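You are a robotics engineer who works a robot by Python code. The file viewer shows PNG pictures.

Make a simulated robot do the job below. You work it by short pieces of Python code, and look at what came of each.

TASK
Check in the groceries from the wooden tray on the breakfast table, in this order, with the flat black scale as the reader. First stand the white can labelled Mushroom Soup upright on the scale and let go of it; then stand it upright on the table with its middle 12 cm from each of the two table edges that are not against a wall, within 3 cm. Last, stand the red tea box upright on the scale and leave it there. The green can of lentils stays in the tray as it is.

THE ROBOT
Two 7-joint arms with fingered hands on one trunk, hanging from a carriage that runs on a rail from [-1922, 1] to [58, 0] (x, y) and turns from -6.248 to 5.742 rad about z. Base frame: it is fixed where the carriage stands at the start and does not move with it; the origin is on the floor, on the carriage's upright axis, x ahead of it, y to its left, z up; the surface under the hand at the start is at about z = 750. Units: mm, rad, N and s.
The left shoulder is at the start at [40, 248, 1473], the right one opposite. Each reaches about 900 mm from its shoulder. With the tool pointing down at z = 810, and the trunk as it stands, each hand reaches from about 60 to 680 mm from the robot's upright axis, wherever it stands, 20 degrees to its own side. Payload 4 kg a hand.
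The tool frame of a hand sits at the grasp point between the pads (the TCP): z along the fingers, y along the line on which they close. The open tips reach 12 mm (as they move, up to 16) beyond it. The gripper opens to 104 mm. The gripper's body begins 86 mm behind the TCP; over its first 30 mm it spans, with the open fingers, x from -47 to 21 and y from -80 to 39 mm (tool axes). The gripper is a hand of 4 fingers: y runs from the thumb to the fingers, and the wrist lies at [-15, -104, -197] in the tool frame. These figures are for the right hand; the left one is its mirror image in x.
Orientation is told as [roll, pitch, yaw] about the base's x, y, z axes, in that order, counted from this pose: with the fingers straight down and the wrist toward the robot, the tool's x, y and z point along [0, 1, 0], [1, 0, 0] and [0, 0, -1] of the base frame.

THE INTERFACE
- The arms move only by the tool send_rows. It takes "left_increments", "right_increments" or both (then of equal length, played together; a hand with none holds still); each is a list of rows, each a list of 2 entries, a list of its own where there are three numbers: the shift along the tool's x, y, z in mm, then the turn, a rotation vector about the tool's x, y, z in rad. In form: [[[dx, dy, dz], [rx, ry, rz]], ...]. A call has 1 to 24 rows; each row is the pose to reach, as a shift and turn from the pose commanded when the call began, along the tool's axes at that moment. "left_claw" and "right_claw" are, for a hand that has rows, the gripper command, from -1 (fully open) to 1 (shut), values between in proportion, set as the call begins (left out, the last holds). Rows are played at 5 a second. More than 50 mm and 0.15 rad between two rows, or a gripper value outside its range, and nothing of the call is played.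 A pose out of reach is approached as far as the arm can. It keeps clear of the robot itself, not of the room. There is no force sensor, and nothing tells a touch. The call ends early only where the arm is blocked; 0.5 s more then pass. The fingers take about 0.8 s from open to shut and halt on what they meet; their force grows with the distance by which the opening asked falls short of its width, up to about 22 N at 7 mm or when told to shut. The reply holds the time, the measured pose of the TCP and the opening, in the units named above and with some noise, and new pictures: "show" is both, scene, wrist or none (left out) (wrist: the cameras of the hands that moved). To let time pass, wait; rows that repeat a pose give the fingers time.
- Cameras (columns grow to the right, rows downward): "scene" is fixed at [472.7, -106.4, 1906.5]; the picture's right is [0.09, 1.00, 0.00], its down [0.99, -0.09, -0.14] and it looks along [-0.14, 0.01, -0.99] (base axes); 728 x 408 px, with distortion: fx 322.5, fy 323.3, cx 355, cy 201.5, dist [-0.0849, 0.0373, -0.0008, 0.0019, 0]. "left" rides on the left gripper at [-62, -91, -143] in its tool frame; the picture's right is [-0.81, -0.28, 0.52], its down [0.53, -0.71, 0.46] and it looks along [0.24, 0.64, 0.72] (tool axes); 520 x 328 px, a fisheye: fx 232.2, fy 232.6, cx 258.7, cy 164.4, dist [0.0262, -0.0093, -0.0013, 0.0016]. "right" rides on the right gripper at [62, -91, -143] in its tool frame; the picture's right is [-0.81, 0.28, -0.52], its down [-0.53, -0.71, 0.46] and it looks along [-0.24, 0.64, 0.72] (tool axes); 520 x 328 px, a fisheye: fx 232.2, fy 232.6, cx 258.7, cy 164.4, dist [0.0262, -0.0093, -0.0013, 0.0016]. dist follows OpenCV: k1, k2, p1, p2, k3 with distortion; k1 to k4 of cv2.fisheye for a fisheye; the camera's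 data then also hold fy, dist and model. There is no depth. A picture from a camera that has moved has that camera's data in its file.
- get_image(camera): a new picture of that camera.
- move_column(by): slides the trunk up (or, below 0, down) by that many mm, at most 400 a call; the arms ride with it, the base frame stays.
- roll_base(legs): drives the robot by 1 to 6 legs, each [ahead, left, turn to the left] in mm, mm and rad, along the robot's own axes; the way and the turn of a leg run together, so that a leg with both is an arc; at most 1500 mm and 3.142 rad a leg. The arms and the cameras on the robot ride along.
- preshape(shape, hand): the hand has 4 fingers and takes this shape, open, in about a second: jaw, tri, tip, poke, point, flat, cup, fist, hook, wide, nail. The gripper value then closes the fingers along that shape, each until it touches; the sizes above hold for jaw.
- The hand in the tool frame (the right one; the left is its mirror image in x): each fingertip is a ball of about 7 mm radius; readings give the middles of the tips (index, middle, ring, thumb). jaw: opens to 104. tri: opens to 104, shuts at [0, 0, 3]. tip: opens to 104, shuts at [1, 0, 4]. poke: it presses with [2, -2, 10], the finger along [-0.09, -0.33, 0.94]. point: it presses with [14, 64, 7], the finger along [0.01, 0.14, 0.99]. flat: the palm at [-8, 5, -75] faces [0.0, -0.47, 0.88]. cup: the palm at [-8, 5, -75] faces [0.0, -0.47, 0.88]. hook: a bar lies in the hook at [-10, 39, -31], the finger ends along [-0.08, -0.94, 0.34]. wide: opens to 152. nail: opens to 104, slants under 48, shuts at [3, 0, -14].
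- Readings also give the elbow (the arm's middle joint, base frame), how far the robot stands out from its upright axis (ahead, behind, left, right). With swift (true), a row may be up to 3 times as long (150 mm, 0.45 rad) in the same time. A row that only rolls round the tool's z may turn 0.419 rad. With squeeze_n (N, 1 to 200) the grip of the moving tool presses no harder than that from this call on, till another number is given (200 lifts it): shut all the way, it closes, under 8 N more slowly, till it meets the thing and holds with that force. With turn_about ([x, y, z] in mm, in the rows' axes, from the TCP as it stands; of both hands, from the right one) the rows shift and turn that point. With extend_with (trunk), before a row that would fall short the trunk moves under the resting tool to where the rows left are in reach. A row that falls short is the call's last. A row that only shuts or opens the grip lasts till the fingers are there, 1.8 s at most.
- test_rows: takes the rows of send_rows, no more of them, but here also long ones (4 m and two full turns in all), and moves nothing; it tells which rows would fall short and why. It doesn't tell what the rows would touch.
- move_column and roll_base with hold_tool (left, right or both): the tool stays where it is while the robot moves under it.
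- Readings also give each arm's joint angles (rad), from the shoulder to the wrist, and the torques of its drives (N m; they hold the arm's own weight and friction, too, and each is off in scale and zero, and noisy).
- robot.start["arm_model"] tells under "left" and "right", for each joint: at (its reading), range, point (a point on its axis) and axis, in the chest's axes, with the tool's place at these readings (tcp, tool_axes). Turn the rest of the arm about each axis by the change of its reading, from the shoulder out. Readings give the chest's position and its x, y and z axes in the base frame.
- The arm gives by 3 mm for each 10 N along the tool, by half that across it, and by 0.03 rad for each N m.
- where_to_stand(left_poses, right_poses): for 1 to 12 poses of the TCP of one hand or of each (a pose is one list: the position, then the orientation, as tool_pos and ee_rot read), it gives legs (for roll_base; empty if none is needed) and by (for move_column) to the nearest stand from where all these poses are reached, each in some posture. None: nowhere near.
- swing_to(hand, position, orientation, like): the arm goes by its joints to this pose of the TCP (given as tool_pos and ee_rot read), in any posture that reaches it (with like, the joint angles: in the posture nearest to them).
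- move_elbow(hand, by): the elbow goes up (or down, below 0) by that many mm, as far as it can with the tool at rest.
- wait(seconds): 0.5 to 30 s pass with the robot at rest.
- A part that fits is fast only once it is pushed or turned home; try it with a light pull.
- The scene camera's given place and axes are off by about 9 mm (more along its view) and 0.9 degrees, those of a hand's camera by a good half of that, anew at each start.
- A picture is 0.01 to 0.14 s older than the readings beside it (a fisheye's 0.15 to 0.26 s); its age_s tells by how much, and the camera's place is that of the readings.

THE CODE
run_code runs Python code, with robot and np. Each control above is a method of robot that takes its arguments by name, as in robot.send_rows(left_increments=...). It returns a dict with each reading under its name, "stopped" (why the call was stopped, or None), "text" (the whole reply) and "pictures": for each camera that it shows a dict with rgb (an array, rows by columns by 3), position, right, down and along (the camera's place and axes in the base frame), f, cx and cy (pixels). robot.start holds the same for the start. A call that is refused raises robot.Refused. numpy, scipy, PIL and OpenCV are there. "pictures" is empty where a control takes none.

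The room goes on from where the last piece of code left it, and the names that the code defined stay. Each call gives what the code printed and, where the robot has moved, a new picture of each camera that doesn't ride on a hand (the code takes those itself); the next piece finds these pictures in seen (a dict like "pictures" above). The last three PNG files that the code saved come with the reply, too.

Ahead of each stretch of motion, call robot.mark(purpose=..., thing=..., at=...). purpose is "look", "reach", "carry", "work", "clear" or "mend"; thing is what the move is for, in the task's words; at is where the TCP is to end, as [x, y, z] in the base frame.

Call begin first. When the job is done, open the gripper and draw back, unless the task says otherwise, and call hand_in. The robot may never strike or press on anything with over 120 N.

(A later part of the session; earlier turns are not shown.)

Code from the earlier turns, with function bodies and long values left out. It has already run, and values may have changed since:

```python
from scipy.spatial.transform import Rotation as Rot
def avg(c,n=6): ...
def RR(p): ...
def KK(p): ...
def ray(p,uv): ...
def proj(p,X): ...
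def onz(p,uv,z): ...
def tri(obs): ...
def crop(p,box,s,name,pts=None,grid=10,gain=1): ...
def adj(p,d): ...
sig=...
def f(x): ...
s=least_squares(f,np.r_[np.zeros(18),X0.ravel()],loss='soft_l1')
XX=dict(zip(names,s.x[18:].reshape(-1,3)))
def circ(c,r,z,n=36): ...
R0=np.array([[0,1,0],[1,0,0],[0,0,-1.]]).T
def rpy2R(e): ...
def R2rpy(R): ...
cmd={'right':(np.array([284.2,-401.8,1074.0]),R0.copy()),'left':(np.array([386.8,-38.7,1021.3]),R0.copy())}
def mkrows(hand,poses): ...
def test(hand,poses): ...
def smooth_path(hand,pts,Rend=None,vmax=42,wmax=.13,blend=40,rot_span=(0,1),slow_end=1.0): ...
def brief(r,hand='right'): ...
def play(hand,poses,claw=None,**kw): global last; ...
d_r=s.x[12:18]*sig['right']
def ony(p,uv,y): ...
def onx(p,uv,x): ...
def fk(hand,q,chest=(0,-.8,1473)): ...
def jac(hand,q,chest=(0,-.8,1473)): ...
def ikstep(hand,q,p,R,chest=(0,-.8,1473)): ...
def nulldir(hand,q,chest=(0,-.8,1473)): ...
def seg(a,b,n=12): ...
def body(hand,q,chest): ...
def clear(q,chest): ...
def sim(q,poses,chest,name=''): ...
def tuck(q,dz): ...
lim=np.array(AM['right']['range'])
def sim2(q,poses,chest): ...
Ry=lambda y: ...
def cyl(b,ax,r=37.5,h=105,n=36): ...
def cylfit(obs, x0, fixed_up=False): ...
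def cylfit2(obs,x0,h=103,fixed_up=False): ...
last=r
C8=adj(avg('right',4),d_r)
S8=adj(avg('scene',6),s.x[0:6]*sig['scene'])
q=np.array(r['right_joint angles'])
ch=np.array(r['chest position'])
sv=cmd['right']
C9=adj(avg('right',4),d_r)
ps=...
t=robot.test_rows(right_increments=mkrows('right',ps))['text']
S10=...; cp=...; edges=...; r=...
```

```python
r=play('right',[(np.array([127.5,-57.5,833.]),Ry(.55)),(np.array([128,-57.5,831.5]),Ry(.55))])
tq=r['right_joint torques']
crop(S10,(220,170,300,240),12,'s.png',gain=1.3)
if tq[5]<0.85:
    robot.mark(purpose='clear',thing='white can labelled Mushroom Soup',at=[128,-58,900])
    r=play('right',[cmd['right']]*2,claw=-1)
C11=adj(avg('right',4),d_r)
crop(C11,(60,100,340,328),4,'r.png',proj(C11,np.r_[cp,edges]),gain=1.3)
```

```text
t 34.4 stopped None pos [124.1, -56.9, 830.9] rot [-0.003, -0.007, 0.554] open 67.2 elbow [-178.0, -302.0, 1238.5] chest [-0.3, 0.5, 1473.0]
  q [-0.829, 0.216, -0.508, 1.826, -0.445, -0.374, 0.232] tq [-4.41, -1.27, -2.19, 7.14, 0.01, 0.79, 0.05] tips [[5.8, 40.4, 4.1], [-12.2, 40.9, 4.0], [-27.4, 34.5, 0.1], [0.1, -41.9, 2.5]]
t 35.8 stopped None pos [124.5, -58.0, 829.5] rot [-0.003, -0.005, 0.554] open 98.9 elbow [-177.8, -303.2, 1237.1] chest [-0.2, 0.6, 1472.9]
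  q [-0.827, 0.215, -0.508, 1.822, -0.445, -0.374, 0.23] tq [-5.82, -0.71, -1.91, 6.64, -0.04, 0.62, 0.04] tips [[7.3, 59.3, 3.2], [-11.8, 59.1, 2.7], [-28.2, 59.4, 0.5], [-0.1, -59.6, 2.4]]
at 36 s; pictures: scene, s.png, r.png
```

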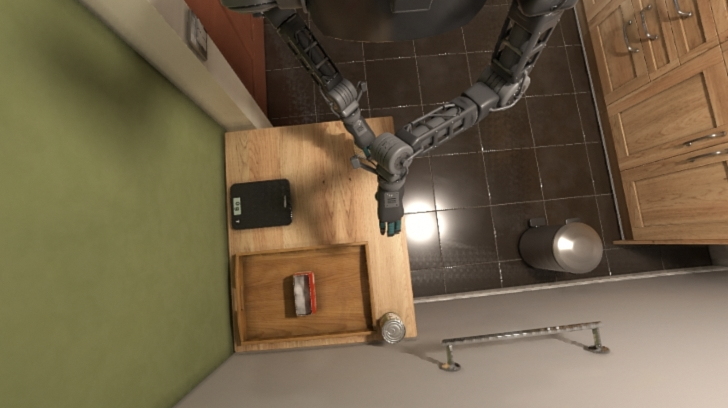

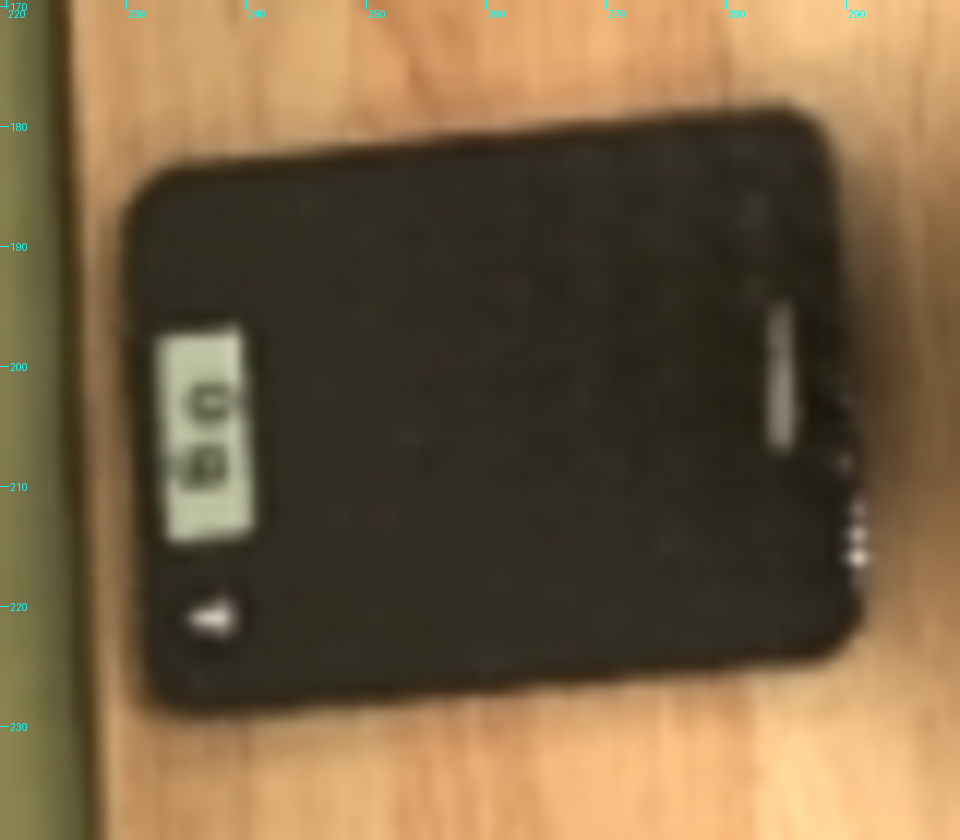

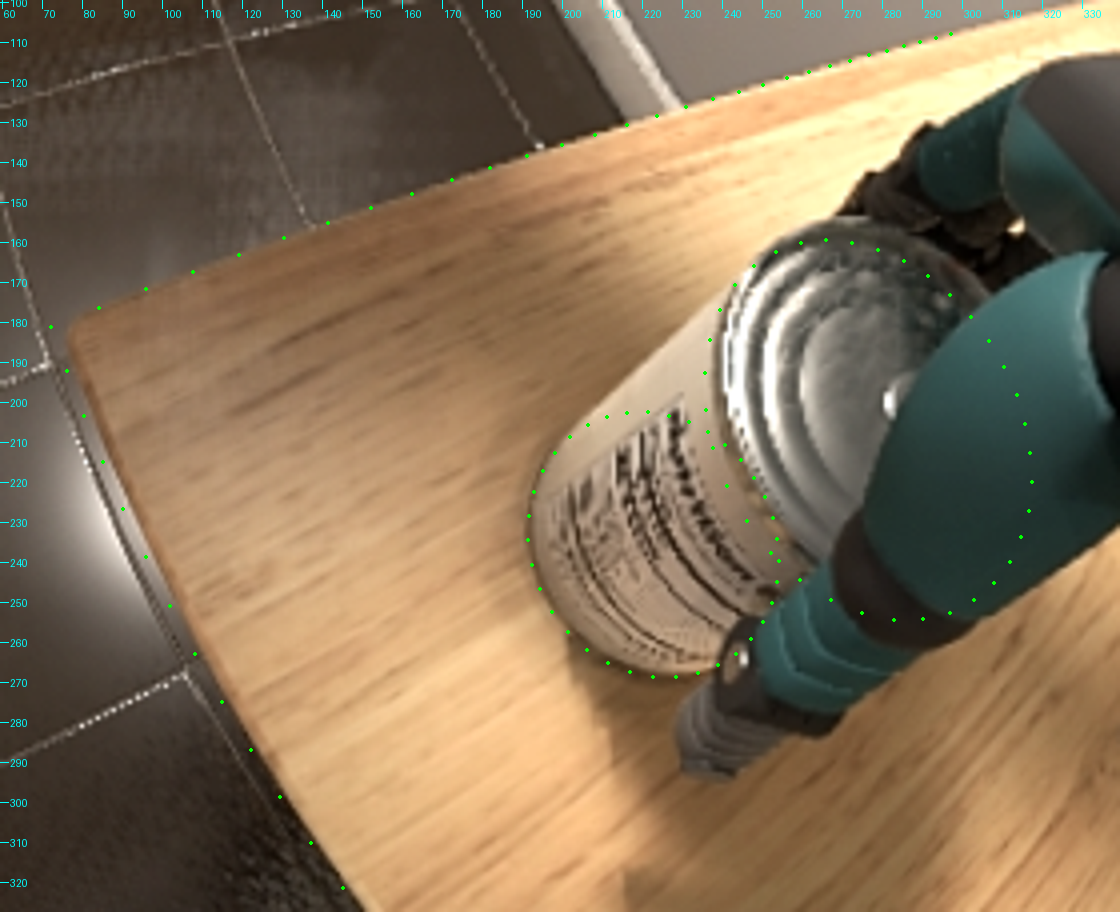

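```python
for nm,uvs in [('near',[(80,193),(100,243),(130,298)]),('left',[(90,174.5),(160,148),(230,126)])]:
    print(nm,[onz(C11,uv,750).round(1) for uv in uvs])
x,res=cylfit2([(C11,'top',[(270,153),(237.5,190),(243,217),(255,236),(247,165)]),(C11,'bot',[(191.7,232),(202,255),(226,268.5)])],np.r_[130,-61,750,0,0],fixed_up=True); print(x.round(1),res)
def simd(q,poses,chest,name='',drift=0.,verbose=False):
    m=np.full(3,1e9); ml=9
    for p,R in poses:
        n=nulldir('right',q,chest); n=n*np.sign(n[1]); q=q+n*min(drift/max(n[1],.15),.1)
        q=ikstep('right',q,p,R,chest); c,pts=clear(q,chest); m=np.minimum(m,c); ml=min(ml,np.min(np.minimum(q-lim[:,0],lim[:,1]-q)))
        if verbose: print('   ',p.round(),pts[3].round(),c.round(),q.round(2))
    print(name,len(poses),'stub/wall/left',m.round(),'limit',round(ml,2),'elbow',pts[3].round(),'q',q.round(2)); return q
Rbox=Rot.from_euler('y',-.25).as_matrix()@rpy2R([0,0,-np.pi/2])
sv=cmd['right']; q0=np.array(last['right_joint angles'])
for dr in [0,.012,.022]:
    print('drift',dr); cmd['right']=sv; ch=np.array([0,.6,1473.])
    ps=smooth_path('right',[(128,-58,915),(290,-330,950),(620,-311,990)],Rbox,rot_span=(.12,.97),blend=110,vmax=45,wmax=.145)
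    q=simd(q0,ps,ch,'to box',dr,verbose=(dr==.012)); cmd['right']=(ps[-1][0]-[0,0,110],Rbox); ch=ch-[0,0,110]
    for nm,pts in [('down',[(620,-311,805)]),('scale',[(620,-311,860),(297,-436,860),(297,-436,812)]),('away',[(297,-436,920)])]:
        ps=smooth_path('right',pts,Rbox); q=simd(q,ps,ch,nm,dr); cmd['right']=ps[-1]
cmd['right']=sv
```

```text
near [array([ 11.4,  43.3, 750. ]), array([  9.8,  -8.9, 750. ]), array([  8.8, -65. , 750. ])]
left [array([ 28. ,  57.6, 750. ]), array([113.2,  59. , 750. ]), array([223.2,  58.9, 750. ])]
[126.2 -60.7 757.5   0.    0. ] [ 1.3  0.2  0.5  0.9 -0.9 -0.2 -1.3  0.3]
drift 0
to box 20 stub/wall/left [ 52. 161.  -6.] limit 0.05 elbow [ 209. -158. 1209.] q [ 0.48 -0.31  0.34  1.18 -1.05 -1.26  1.59]
down 3 stub/wall/left [162. 183.   2.] limit 0.11 elbow [ 222. -182. 1101.] q [ 0.52 -0.24  0.34  0.89 -1.07 -1.12  1.79]
scale 13 stub/wall/left [162.  58.  -1.] limit -0.01 elbow [ -53. -139. 1070.] q [-0.4  -0.39  0.5   1.99 -0.62 -0.94  1.24]
away 5 stub/wall/left [162.  58. 148.] limit -0.01 elbow [ -55. -131. 1074.] q [-0.41 -0.41  0.47  2.31 -0.57 -1.2   1.07]
drift 0.012
    [128. -58. 844.] [-177. -312. 1239.] [ 81. 195. 139.] [-0.83  0.25 -0.53  1.88 -0.44 -0.42  0.26]
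    [129. -60. 872.] [-181. -327. 1247.] [ 69. 180. 123.] [-0.86  0.3  -0.55  1.98 -0.44 -0.49  0.27]
    [141. -80. 902.] [-176. -358. 1255.] [ 38. 149. 101.] [-0.87  0.4  -0.55  2.11 -0.38 -0.57  0.29]
    [ 159. -110.  918.] [-184. -363. 1266.] [ 38. 144.  90.] [-0.92  0.41 -0.46  2.18 -0.38 -0.57  0.38]
    [ 178. -142.  926.] [-190. -362. 1273.] [ 41. 145.  95.] [-0.95  0.39 -0.37  2.21 -0.38 -0.56  0.48]
    [ 198. -176.  930.] [-193. -359. 1275.] [ 46. 148. 114.] [-0.96  0.38 -0.28  2.22 -0.36 -0.57  0.57]
    [ 218. -209.  934.] [-194. -355. 1273.] [ 50. 152. 135.] [-0.96  0.35 -0.2   2.23 -0.34 -0.58  0.65]
    [ 238. -242.  939.] [-191. -350. 1267.] [ 53. 157. 133.] [-0.94  0.33 -0.12  2.23 -0.31 -0.61  0.73]
    [ 261. -272.  943.] [-183. -344. 1256.] [ 54. 163. 117.] [-0.9   0.31 -0.06  2.22 -0.28 -0.66  0.8 ]
    [ 290. -297.  948.] [-167. -334. 1236.] [ 58. 173. 102.] [-0.81  0.27 -0.01  2.2  -0.27 -0.74  0.86]
    [ 325. -314.  953.] [-141. -318. 1211.] [ 68. 189.  90.] [-0.7   0.22  0.01  2.16 -0.28 -0.84  0.91]
    [ 362. -323.  959.] [-106. -297. 1186.] [ 89. 182.  86.] [-0.57  0.15  0.02  2.11 -0.33 -0.95  0.97]
    [ 401. -324.  963.] [ -65. -273. 1166.] [113. 176.  80.] [-0.43  0.08  0.02  2.03 -0.41 -1.05  1.04]
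    [ 439. -321.  968.] [ -21. -249. 1153.] [137. 175.  69.] [-0.28  0.    0.01  1.94 -0.51 -1.14  1.13]
    [ 478. -319.  973.] [  27. -231. 1148.] [158. 175.  59.] [-0.14 -0.05  0.02  1.82 -0.6  -1.21  1.23]
    [ 516. -317.  977.] [  75. -216. 1151.] [162. 176.  44.] [ 0.01 -0.1   0.03  1.68 -0.69 -1.28  1.35]
    [ 555. -315.  982.] [ 124. -207. 1161.] [162. 178.  33.] [ 0.17 -0.13  0.05  1.52 -0.76 -1.34  1.48]
    [ 589. -313.  986.] [ 170. -203. 1177.] [162. 181.  26.] [ 0.32 -0.14  0.07  1.33 -0.8  -1.39  1.62]
    [ 611. -312.  989.] [ 195. -206. 1189.] [162. 182.  29.] [ 0.41 -0.14  0.07  1.22 -0.8  -1.4   1.68]
    [ 620. -311.  990.] [ 204. -210. 1194.] [162. 183.  32.] [ 0.44 -0.12  0.05  1.18 -0.79 -1.4   1.7 ]
to box 20 stub/wall/left [ 38. 144.  26.] limit 0.19 elbow [ 204. -210. 1194.] q [ 0.44 -0.12  0.05  1.18 -0.79 -1.4   1.7 ]
down 3 stub/wall/left [162. 183.  35.] limit 0.3 elbow [ 219. -226. 1091.] q [ 0.49 -0.07 -0.01  0.89 -0.76 -1.25  1.89]
scale 13 stub/wall/left [56. 58. 43.] limit 0.34 elbow [-109. -330. 1085.] q [-0.59  0.25  0.09  1.99 -0.43 -1.26  1.84]
away 5 stub/wall/left [ 24.  58. 151.] limit 0.21 elbow [-118. -362. 1102.] q [-0.64  0.35  0.16  2.31 -0.3  -1.52  1.76]
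drift 0.022
to box 20 stub/wall/left [ 13. 125.  55.] limit 0.21 elbow [ 207. -254. 1194.] q [ 0.45  0.04 -0.17  1.18 -0.57 -1.49  1.81]
down 3 stub/wall/left [162. 183.  66.] limit 0.45 elbow [ 224. -263. 1094.] q [ 0.51  0.07 -0.3   0.89 -0.49 -1.33  2.  ]
scale 13 stub/wall/left [-78.  11.  75.] limit 0.37 elbow [ -34. -493. 1162.] q [-0.49  0.89 -0.35  1.99 -0.11 -1.42  2.44]
away 5 stub/wall/left [-78. -46. 151.] limit 0.21 elbow [ 1.000e+00 -5.530e+02  1.255e+03] q [-0.61  1.24 -0.22  2.31  0.17 -1.58  2.59]
at 36 s; pictures: none, as the robot has not moved
```

```python
def simb(q,poses,chest,name='',verbose=False):
    m=np.full(3,1e9); ml=9
    for p,R in poses:
        q=ikstep('right',q,p,R,chest)
        for k in range(3):
            if q[1]<.22:
                n=nulldir('right',q,chest); n=n*np.sign(n[1]); q=ikstep('right',q+n*min((.22-q[1])/max(n[1],.15),.05),p,R,chest)
        c,pts=clear(q,chest); m=np.minimum(m,c); ml=min(ml,np.min(np.minimum(q-lim[:,0],lim[:,1]-q)))
        if verbose: print('   ',p.round(),pts[3].round(),c.round(),q.round(2))
    print(name,len(poses),'stub/wall/left',m.round(),'limit',round(ml,2),'elbow',pts[3].round(),'q',q.round(2)); return q
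ch=np.array([0,.6,1473.])
psall=smooth_path('right',[(128,-58,905),(290,-330,945),(620,-311,990)],Rbox,rot_span=(.02,.9),blend=45,vmax=42,wmax=.145)
simb(q0,psall,ch,'barrier',verbose=True); simd(q0,psall,ch,'drift',.012)
print(robot.test_rows(right_increments=mkrows('right',psall))['text'])
```

```text
[128. -58. 844.] [-180. -309. 1240.] [ 86. 198. 139.] [-0.84  0.24 -0.52  1.88 -0.43 -0.42  0.23]
    [129. -59. 873.] [-196. -304. 1256.] [ 96. 203. 122.] [-0.91  0.22 -0.51  1.98 -0.53 -0.45  0.34]
    [140. -77. 904.] [-210. -305. 1272.] [101. 202. 102.] [-0.98  0.22 -0.47  2.09 -0.61 -0.5   0.48]
    [ 159. -110.  913.] [-214. -307. 1277.] [101. 200.  98.] [-1.    0.22 -0.4   2.14 -0.6  -0.51  0.58]
    [ 179. -144.  918.] [-213. -309. 1277.] [ 99. 198. 107.] [-1.    0.22 -0.33  2.16 -0.59 -0.52  0.69]
    [ 199. -178.  923.] [-210. -311. 1274.] [ 96. 196. 128.] [-0.99  0.22 -0.26  2.18 -0.57 -0.55  0.79]
    [ 220. -212.  928.] [-205. -313. 1268.] [ 92. 194. 139.] [-0.97  0.22 -0.19  2.2  -0.54 -0.6   0.88]
    [ 240. -246.  933.] [-197. -315. 1260.] [ 87. 192. 120.] [-0.94  0.22 -0.13  2.2  -0.5  -0.65  0.96]
    [ 260. -279.  938.] [-187. -317. 1249.] [ 81. 190. 108.] [-0.89  0.22 -0.07  2.2  -0.45 -0.71  1.03]
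    [ 283. -311.  943.] [-171. -318. 1235.] [ 74. 189. 103.] [-0.82  0.22 -0.01  2.18 -0.41 -0.79  1.1 ]
    [ 318. -327.  949.] [-141. -318. 1211.] [ 68. 175.  94.] [-0.7   0.22 -0.01  2.15 -0.41 -0.92  1.18]
    [ 357. -326.  954.] [-100. -317. 1187.] [ 69. 172.  85.] [-0.55  0.22 -0.06  2.09 -0.45 -1.07  1.29]
    [ 396. -324.  960.] [ -54. -315. 1168.] [ 71. 172.  64.] [-0.39  0.22 -0.11  2.01 -0.48 -1.22  1.41]
    [ 436. -322.  965.] [  -5. -314. 1157.] [ 73. 172.  57.] [-0.24  0.22 -0.16  1.91 -0.49 -1.35  1.52]
    [ 475. -319.  970.] [  47. -312. 1154.] [ 84. 173.  67.] [-0.07  0.22 -0.22  1.79 -0.48 -1.46  1.65]
    [ 514. -317.  976.] [  99. -310. 1159.] [111. 176.  72.] [ 0.09  0.22 -0.28  1.64 -0.45 -1.55  1.78]
    [ 553. -315.  981.] [ 151. -307. 1172.] [147. 179.  80.] [ 0.26  0.22 -0.34  1.46 -0.4  -1.62  1.91]
    [ 589. -313.  986.] [ 187. -307. 1188.] [159. 181.  89.] [ 0.39  0.22 -0.39  1.32 -0.35 -1.6   1.94]
    [ 611. -312.  989.] [ 210. -306. 1201.] [161. 182.  96.] [ 0.47  0.22 -0.43  1.22 -0.31 -1.58  1.96]
    [ 620. -311.  990.] [ 219. -305. 1207.] [161. 183.  98.] [ 0.51  0.22 -0.46  1.18 -0.29 -1.57  1.97]
barrier 20 stub/wall/left [ 68. 172.  57.] limit 0.15 elbow [ 219. -305. 1207.] q [ 0.51  0.22 -0.46  1.18 -0.29 -1.57  1.97]
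drift 20 stub/wall/left [ 81. 172.   9.] limit 0.13 elbow [ 205. -192. 1197.] q [ 0.44 -0.19  0.15  1.18 -0.88 -1.36  1.66]
every row is in reach
right fingertips at the last pose, as now bent (base frame): [[626.0, -370.0, 989.0], [607.0, -370.0, 984.0], [591.0, -370.0, 983.0], [618.0, -251.0, 988.0]]
at 36 s; pictures: scene
```

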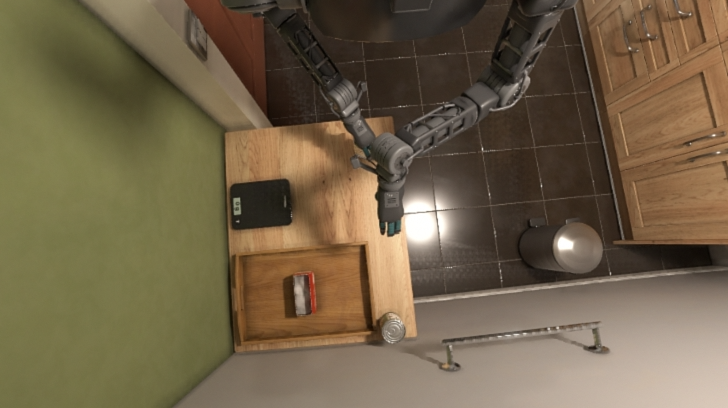

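```python
Rmid=psall[8][1]
ps=smooth_path('right',[(128,-58,905),(260,-279,938)],Rmid,rot_span=(.06,1),blend=40,vmax=42,wmax=.145,slow_end=.7)
robot.mark(purpose='clear',thing='white can labelled Mushroom Soup',at=[260,-279,938])
r=play('right',ps)
if r['stopped'] is None and r['right_elbow'][1]>-335:
    ps=smooth_path('right',[(300,-325,945),(620,-311,990)],Rbox,rot_span=(0,.85),blend=45,vmax=42,wmax=.145)
    robot.mark(purpose='reach',thing='red tea box',at=[620,-311,805])
    r=play('right',ps)
```

```text
t 38.3 stopped None pos [257.6, -282.2, 936.1] rot [0.125, -0.078, -0.493] open 98.9 elbow [-189.9, -323.3, 1253.3] chest [0.5, -0.4, 1474.1]
  q [-0.897, 0.246, -0.073, 2.192, -0.469, -0.707, 1.072] tq [-4.27, 1.06, 1.06, 7.82, -0.46, 0.55, -0.01] tips [[6.9, 58.9, 1.7], [-11.8, 59.1, 2.7], [-28.2, 59.4, 0.5], [-0.1, -59.6, 2.4]]
t 41.3 stopped None pos [616.8, -309.5, 990.8] rot [0.253, 0.001, -1.567] open 98.9 elbow [216.7, -306.6, 1206.5] chest [0.6, -0.3, 1473.7]
  q [0.492, 0.218, -0.449, 1.197, -0.298, -1.571, 1.97] tq [16.51, 0.86, 2.9, 7.24, -0.87, 0.08, 0.05] tips [[6.9, 58.9, 1.7], [-11.8, 59.1, 2.7], [-28.2, 59.4, 0.5], [-0.1, -59.6, 2.4]]
at 41 s; pictures: scene
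```

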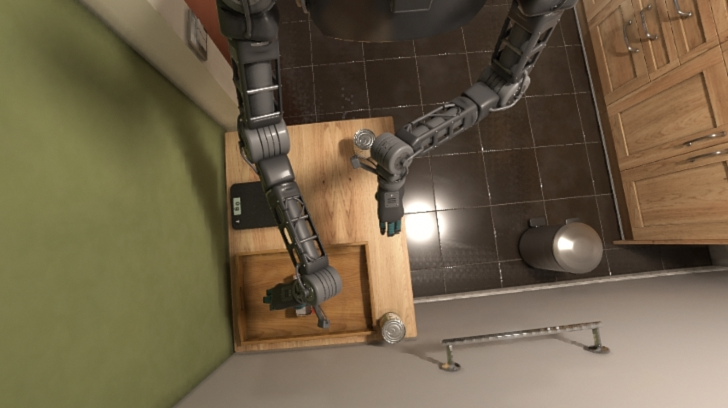

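```python
def rcam(n=4):
    p=avg('right',n); R=rpy2R(last['right_ee_rot']); M=R@R0.T
    return adj(p,np.r_[M@d_r[:3],M@d_r[3:]])
boxtop=np.array([XX[k] for k in ['boxNL','boxNR','boxFR','boxFL']])
def poly(c,n=8): return np.concatenate([seg(c[i],c[(i+1)%len(c)],n) for i in range(len(c))])
boxbot=np.array([[552,-282,761],[553,-342,761],[686,-342,761],[685,-282,761.]])
bp=np.r_[poly(boxtop),poly(boxbot)]
C12=rcam(); L12=adj(avg('left',4),s.x[6:12]*sig['left'])
crop(C12,(120,120,340,328),5,'r.png',proj(C12,bp),gain=1.3)
crop(L12,(330,10,470,140),8,'l.png',proj(L12,bp))
```

```text
at 41 s; pictures: r.png, l.png
```

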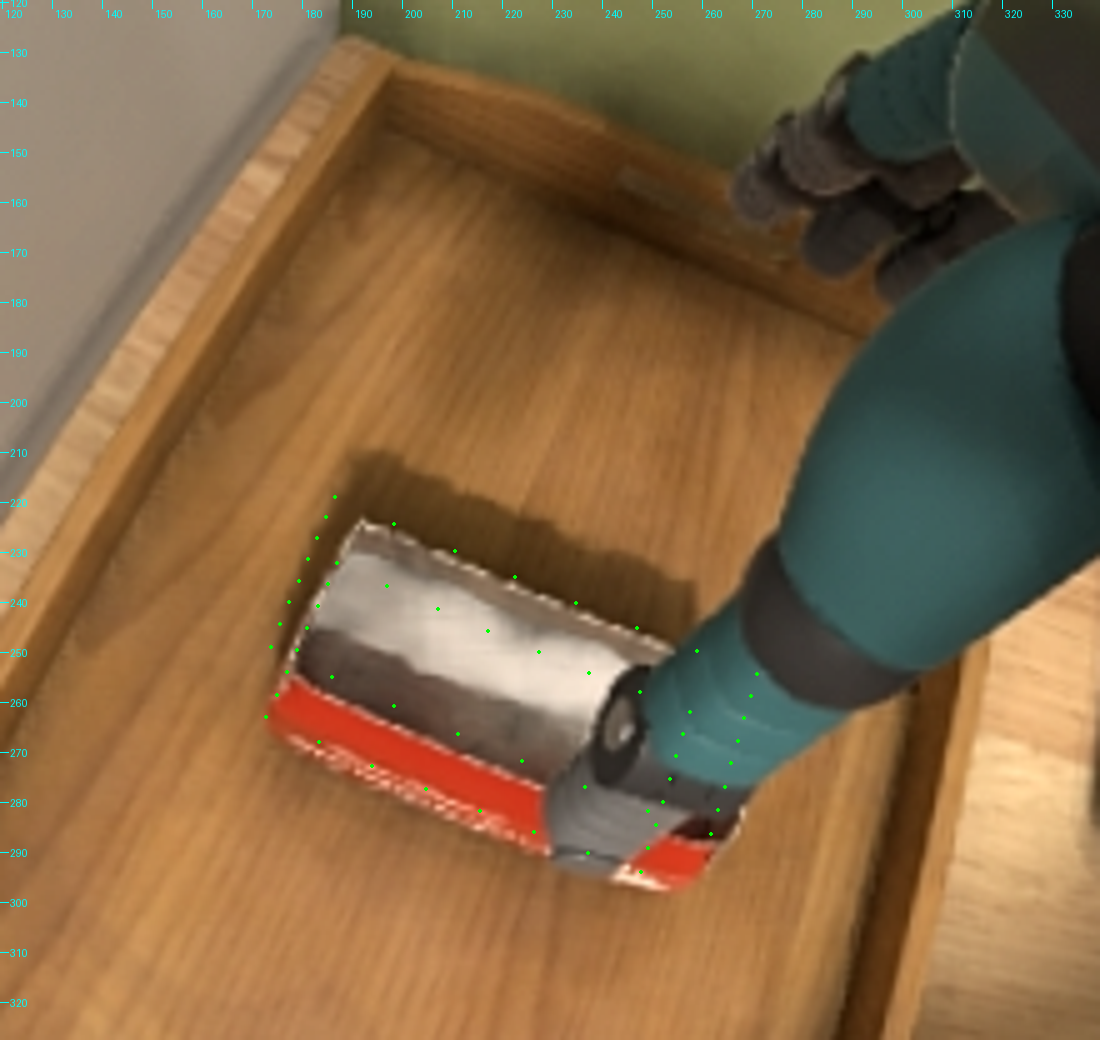

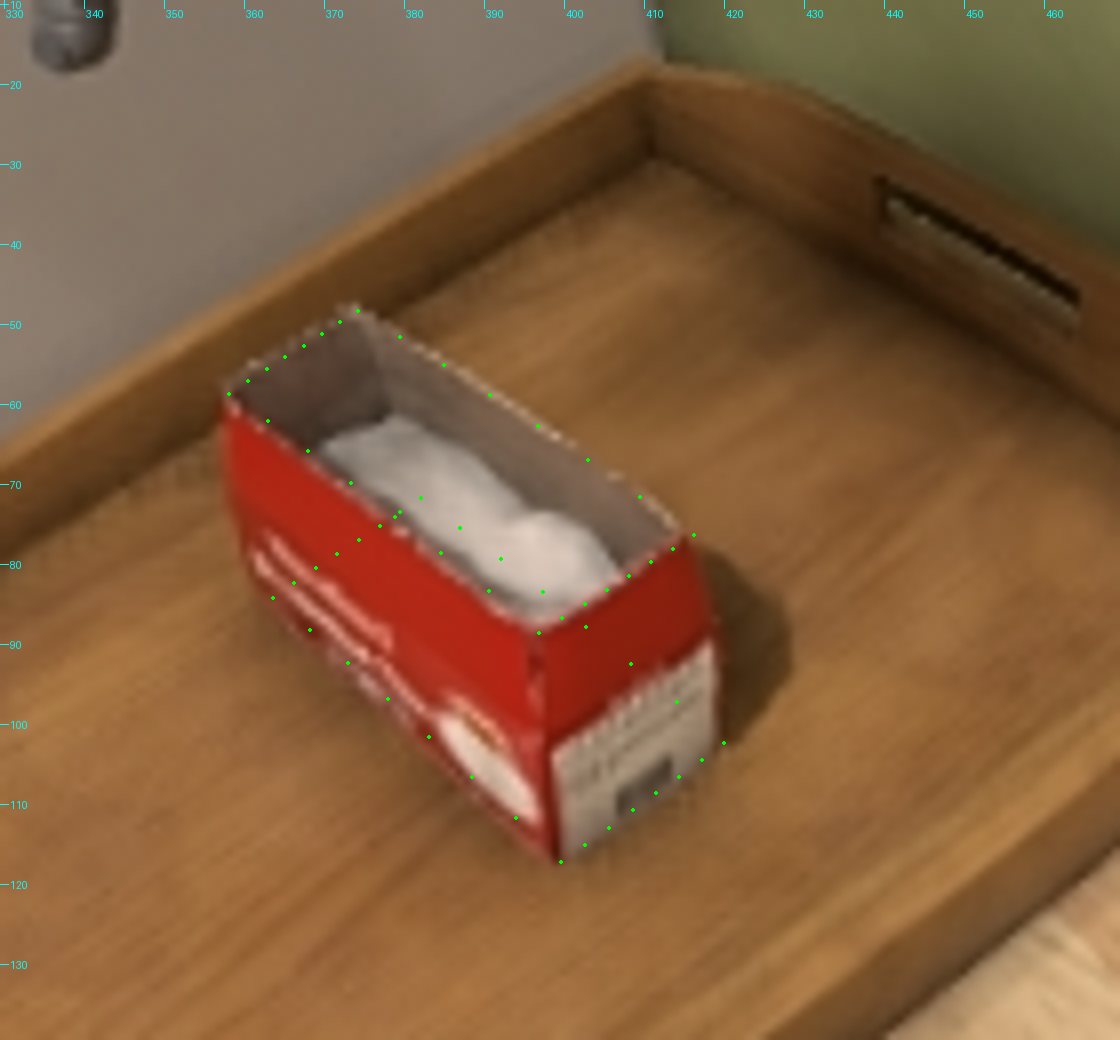

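```python
print([onz(C12,uv,837).round(1) for uv in [(192,223.3),(177.8,255.5),(261,288.5)]])
robot.mark(purpose='reach',thing='red tea box',at=[618,-310,805])
r=robot.move_column(by=-110); last=r; brief(r); print(r['left_tool_pos'])
cmd['right']=(cmd['right'][0]+[0,0,-110],cmd['right'][1]); cmd['left']=(cmd['left'][0]+[0,0,-110],cmd['left'][1])
C13=rcam(); L13=adj(avg('left',4),s.x[6:12]*sig['left'])
crop(C13,(120,120,340,328),5,'r.png',proj(C13,bp),gain=1.3)
crop(L13,(310,0,470,140),7,'l.png',proj(L13,bp))
```

```text
[array([ 676.3, -333. ,  837. ]), array([ 674.5, -281.7,  837. ]), array([ 553.6, -282.6,  837. ])]
t 43.2 stopped None pos [618.6, -309.5, 880.9] rot [0.253, 0.001, -1.567] open 98.9 elbow [216.8, -304.4, 1094.1] chest [-0.3, -0.5, 1362.4]
  q [0.492, 0.22, -0.447, 1.199, -0.298, -1.573, 1.97] tq [16.88, 0.72, 2.55, 6.99, -0.81, 0.08, 0.07] tips [[6.9, 58.9, 1.7], [-11.8, 59.1, 2.7], [-28.2, 59.4, 0.5], [-0.1, -59.6, 2.4]]
[387.6, -38.6, 911.1]
at 43 s; pictures: scene, r.png, l.png
```

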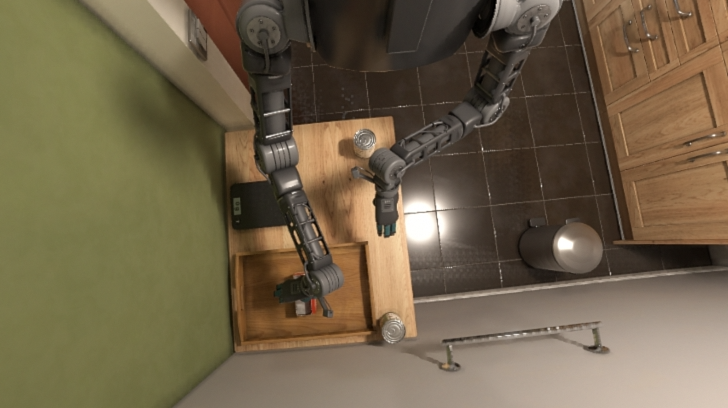

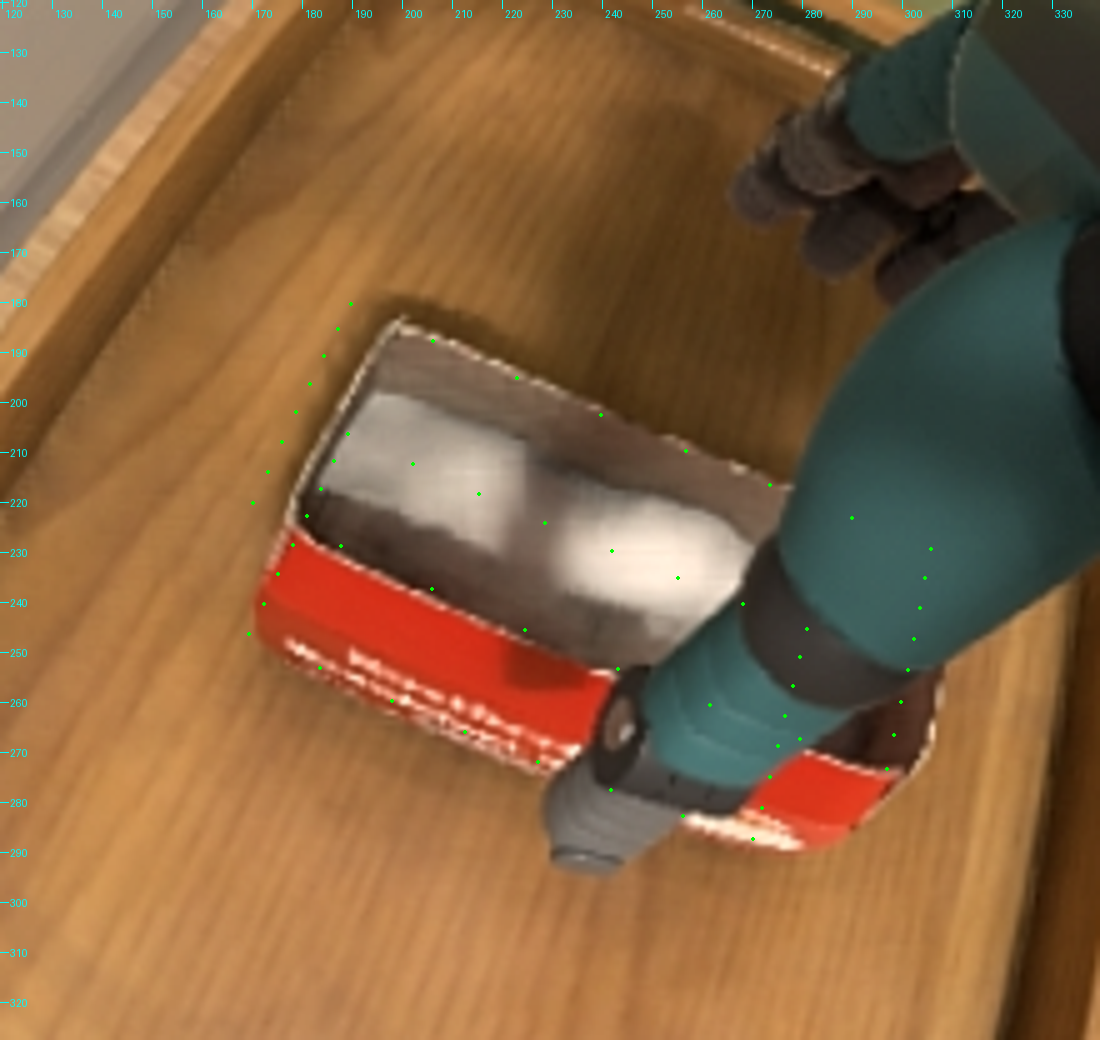

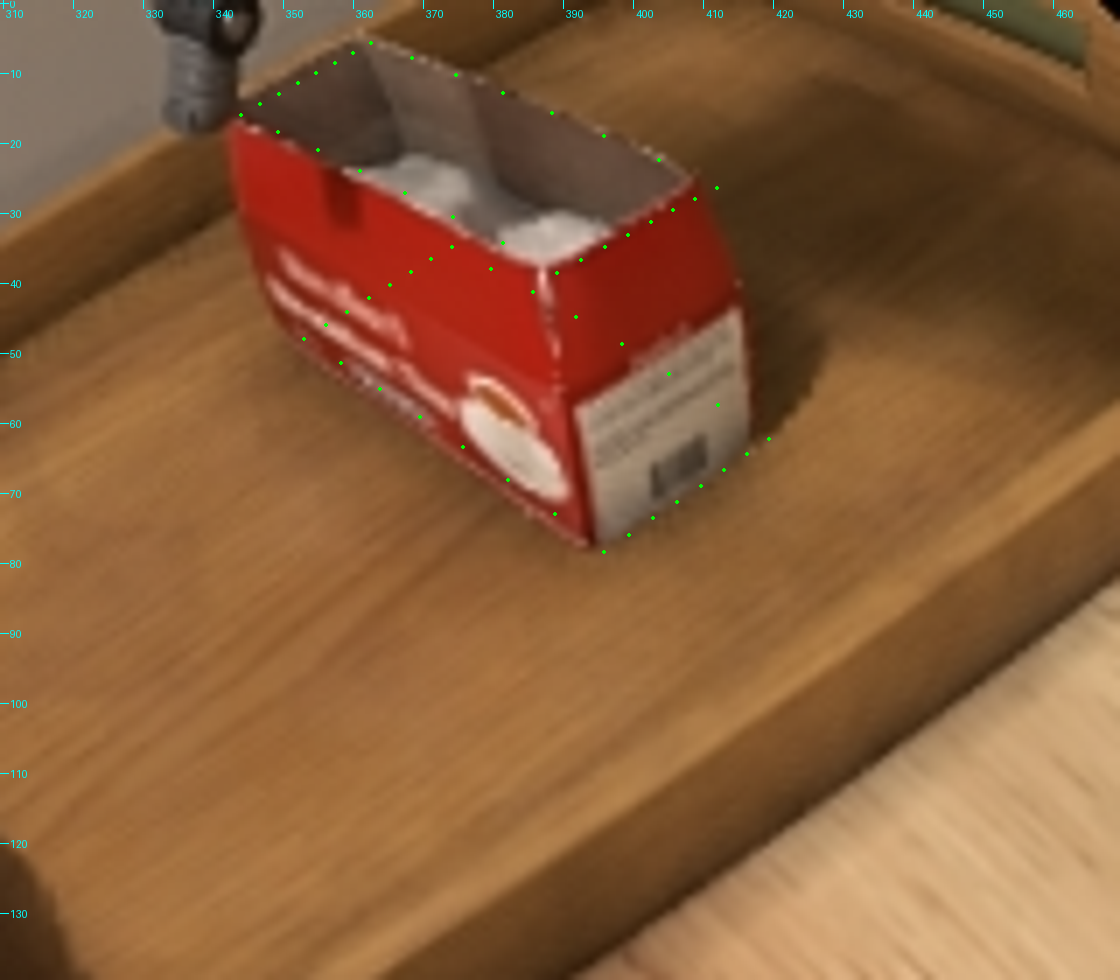

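```python
print([onz(C13,uv,837).round(1) for uv in [(199,183.5),(177.8,224.5),(301,274)]])
ps=smooth_path('right',[(618.5,-311.5,805)],Rbox,vmax=15)
t=robot.test_rows(right_increments=mkrows('right',ps))['text']; print(t)
if t.startswith('every row'):
    r=play('right',ps)
    if r['stopped'] is None:
        r=play('right',[ps[-1]]*2,claw=1,squeeze_n=9)
    C14=rcam(); L14=adj(avg('left',4),s.x[6:12]*sig['left'])
    crop(C14,(120,80,400,328),4,'r.png',proj(C14,bp),gain=1.3)
    crop(L14,(310,0,470,140),7,'l.png',proj(L14,bp))
```

```text
[array([ 675.8, -336.5,  837. ]), array([ 675.1, -287. ,  837. ]), array([ 548.8, -286.9,  837. ])]
every row is in reach
right fingertips at the last pose, as now bent (base frame): [[623.0, -369.0, 806.0], [605.0, -369.0, 800.0], [589.0, -369.0, 799.0], [616.0, -250.0, 804.0]]
t 45.4 stopped None pos [618.9, -310.7, 806.2] rot [0.253, 0.001, -1.567] open 98.9 elbow [226.6, -288.2, 1095.8] chest [-0.4, -0.5, 1362.4]
  q [0.522, 0.155, -0.464, 0.916, -0.344, -1.367, 2.072] tq [17.23, 0.43, 1.97, 6.73, -0.83, -0.04, 0.07] tips [[6.9, 58.9, 1.7], [-11.8, 59.1, 2.7], [-28.2, 59.4, 0.5], [-0.1, -59.6, 2.4]]
t 48.1 stopped None pos [618.9, -310.8, 806.2] rot [0.253, -0.001, -1.567] open 68.0 elbow [226.6, -288.2, 1095.8] chest [-0.4, -0.6, 1362.4]
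  q [0.522, 0.155, -0.466, 0.916, -0.344, -1.367, 2.072] tq [17.23, 0.49, 2.18, 7.43, -0.67, -0.04, 0.02] tips [[6.2, 31.7, 4.2], [-11.9, 32.5, 4.3], [-28.4, 33.6, 0.2], [-0.2, -43.6, 4.1]]
at 48 s; pictures: scene, r.png, l.png
```

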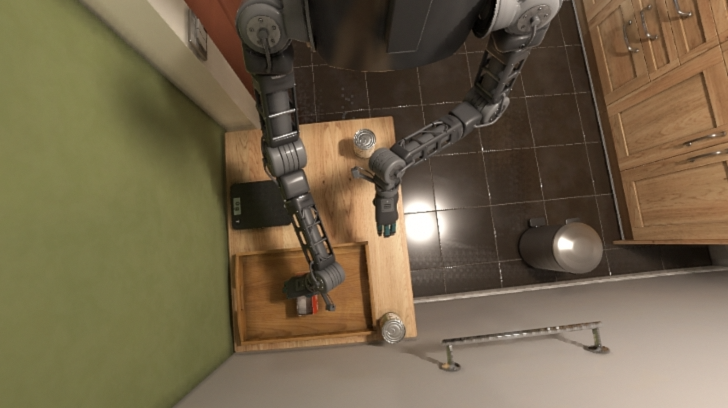

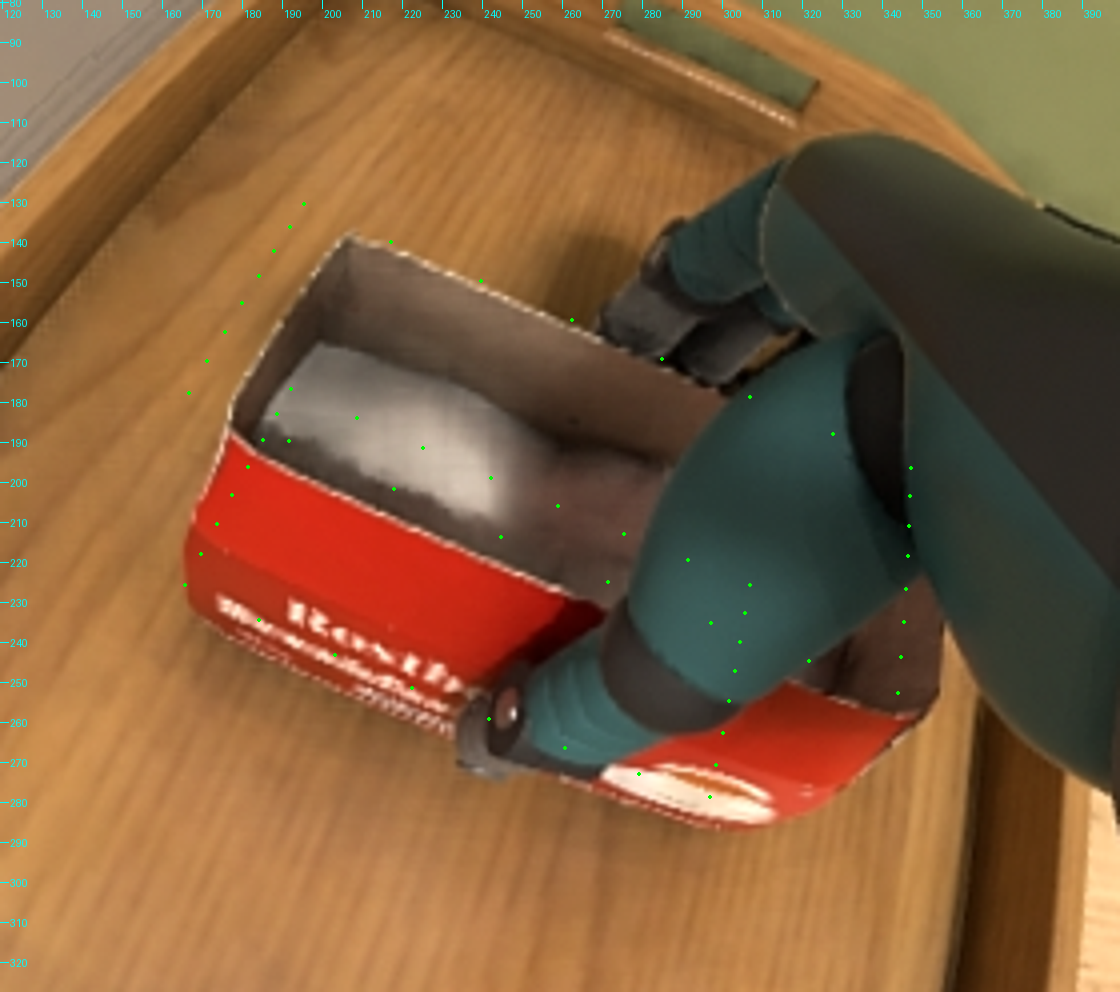

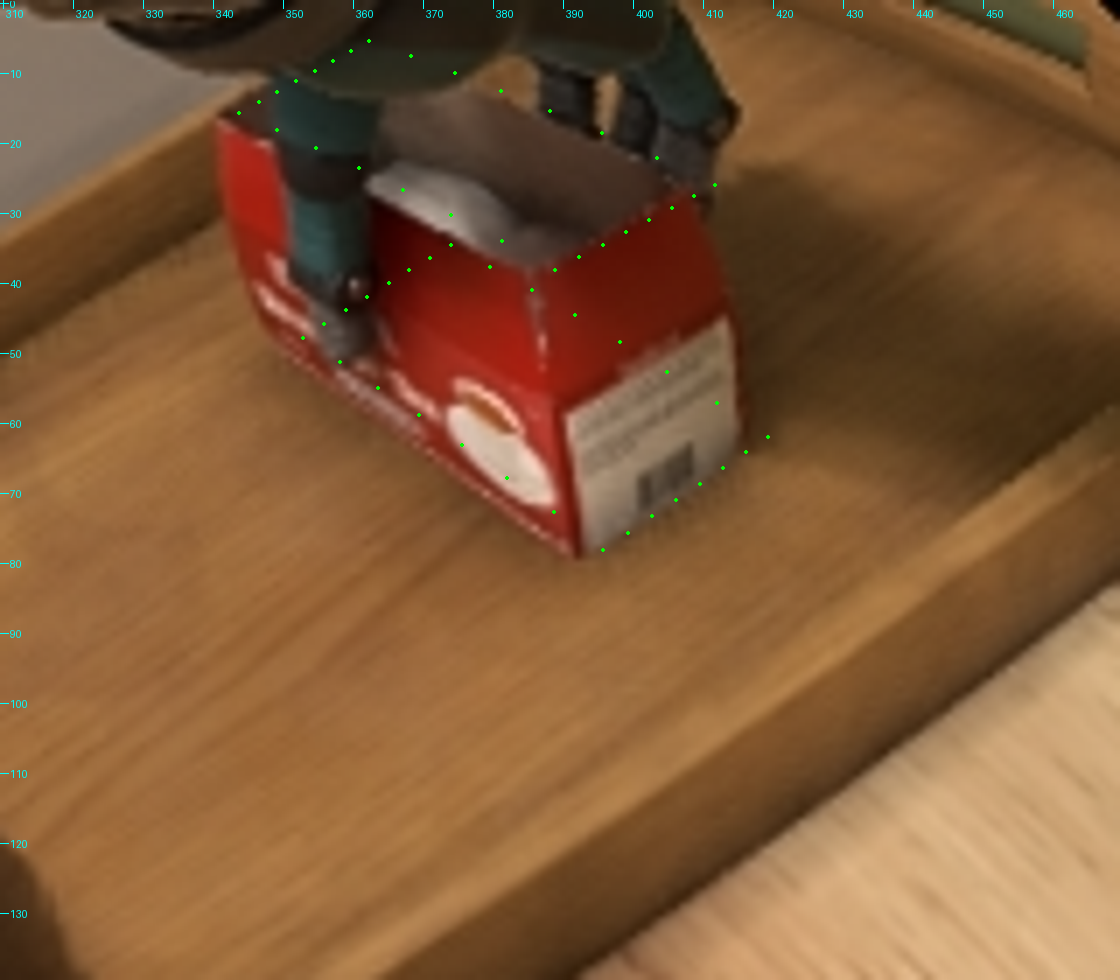

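```python
robot.mark(purpose='carry',thing='red tea box',at=[300,-443,813])
ps=smooth_path('right',[(618.5,-311.5,845),(600,-319,865)],Rbox,vmax=22,blend=20)
r=play('right',ps)
C15=rcam(); L15=adj(avg('left',4),s.x[6:12]*sig['left'])
dlt=np.array(r['right_tool_pos'])-[618.9,-310.8,806.2]
crop(C15,(120,80,400,328),4,'r.png',proj(C15,bp+dlt),gain=1.3)
crop(L15,(310,0,470,140),7,'l.png',proj(L15,bp+dlt))
ps=smooth_path('right',[(302,-443,865),(302,-443,812)],Rbox,vmax=38,slow_end=1.7,blend=30)
q=simb(np.array(r['right_joint angles']),ps,np.array(r['chest position']),'to scale',verbose=True)
print(robot.test_rows(right_increments=mkrows('right',ps))['text'])
```

```text
t 49.5 stopped None pos [596.7, -318.5, 867.3] rot [0.255, 0.001, -1.567] open 64.2 elbow [194.6, -315.7, 1086.5] chest [-0.5, -0.5, 1362.2]
  q [0.422, 0.25, -0.44, 1.262, -0.297, -1.564, 1.981] tq [16.73, 1.76, 3.21, 7.45, -0.91, 0.04, 0.03] tips [[6.2, 31.7, 4.2], [-10.8, 31.3, 4.0], [-28.6, 32.0, 1.2], [0.0, -44.6, 4.1]]
    [ 589. -324.  865.] [ 189. -320. 1082.] [155. 170. 100.] [ 0.4   0.26 -0.44  1.29 -0.29 -1.57  1.98]
    [ 564. -334.  865.] [ 165. -335. 1074.] [139. 160. 104.] [ 0.32  0.31 -0.42  1.41 -0.28 -1.6   1.98]
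    [ 529. -348.  865.] [ 131. -355. 1068.] [101. 146. 110.] [ 0.21  0.37 -0.39  1.55 -0.27 -1.62  1.98]
    [ 494. -363.  865.] [  98. -373. 1067.] [ 63. 131. 113.] [ 0.1   0.43 -0.36  1.67 -0.25 -1.63  1.99]
    [ 460. -377.  865.] [  64. -391. 1070.] [ 26. 116. 109.] [-0.02  0.48 -0.32  1.78 -0.24 -1.63  2.  ]
    [ 425. -392.  865.] [  31. -407. 1078.] [ -8. 100. 108.] [-0.13  0.54 -0.27  1.88 -0.22 -1.62  2.02]
    [ 390. -406.  865.] [  -2. -423. 1090.] [-36.  84. 113.] [-0.26  0.59 -0.22  1.97 -0.2  -1.6   2.05]
    [ 355. -421.  865.] [ -35. -437. 1107.] [-51.  70. 125.] [-0.4   0.63 -0.16  2.05 -0.18 -1.56  2.08]
    [ 323. -434.  865.] [ -64. -448. 1126.] [-62.  59. 142.] [-0.53  0.67 -0.1   2.1  -0.17 -1.51  2.12]
    [ 304. -442.  849.] [ -79. -450. 1135.] [-64.  52. 154.] [-0.6   0.68 -0.08  2.09 -0.19 -1.45  2.15]
    [ 302. -443.  830.] [ -78. -445. 1130.] [-59.  51. 157.] [-0.59  0.66 -0.11  2.03 -0.21 -1.41  2.17]
    [ 302. -443.  817.] [ -76. -442. 1126.] [-56.  51. 159.] [-0.57  0.65 -0.12  1.99 -0.23 -1.39  2.18]
    [ 302. -443.  812.] [ -75. -440. 1125.] [-54.  51. 160.] [-0.57  0.64 -0.13  1.98 -0.23 -1.38  2.18]
to scale 13 stub/wall/left [-64.  51. 100.] limit 0.37 elbow [ -75. -440. 1125.] q [-0.57  0.64 -0.13  1.98 -0.23 -1.38  2.18]
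every row is in reach
right fingertips at the last pose, as now bent (base frame): [[307.0, -474.0, 809.0], [290.0, -474.0, 805.0], [273.0, -474.0, 803.0], [301.0, -397.0, 807.0]]
at 50 s; pictures: scene, r.png, l.png
```

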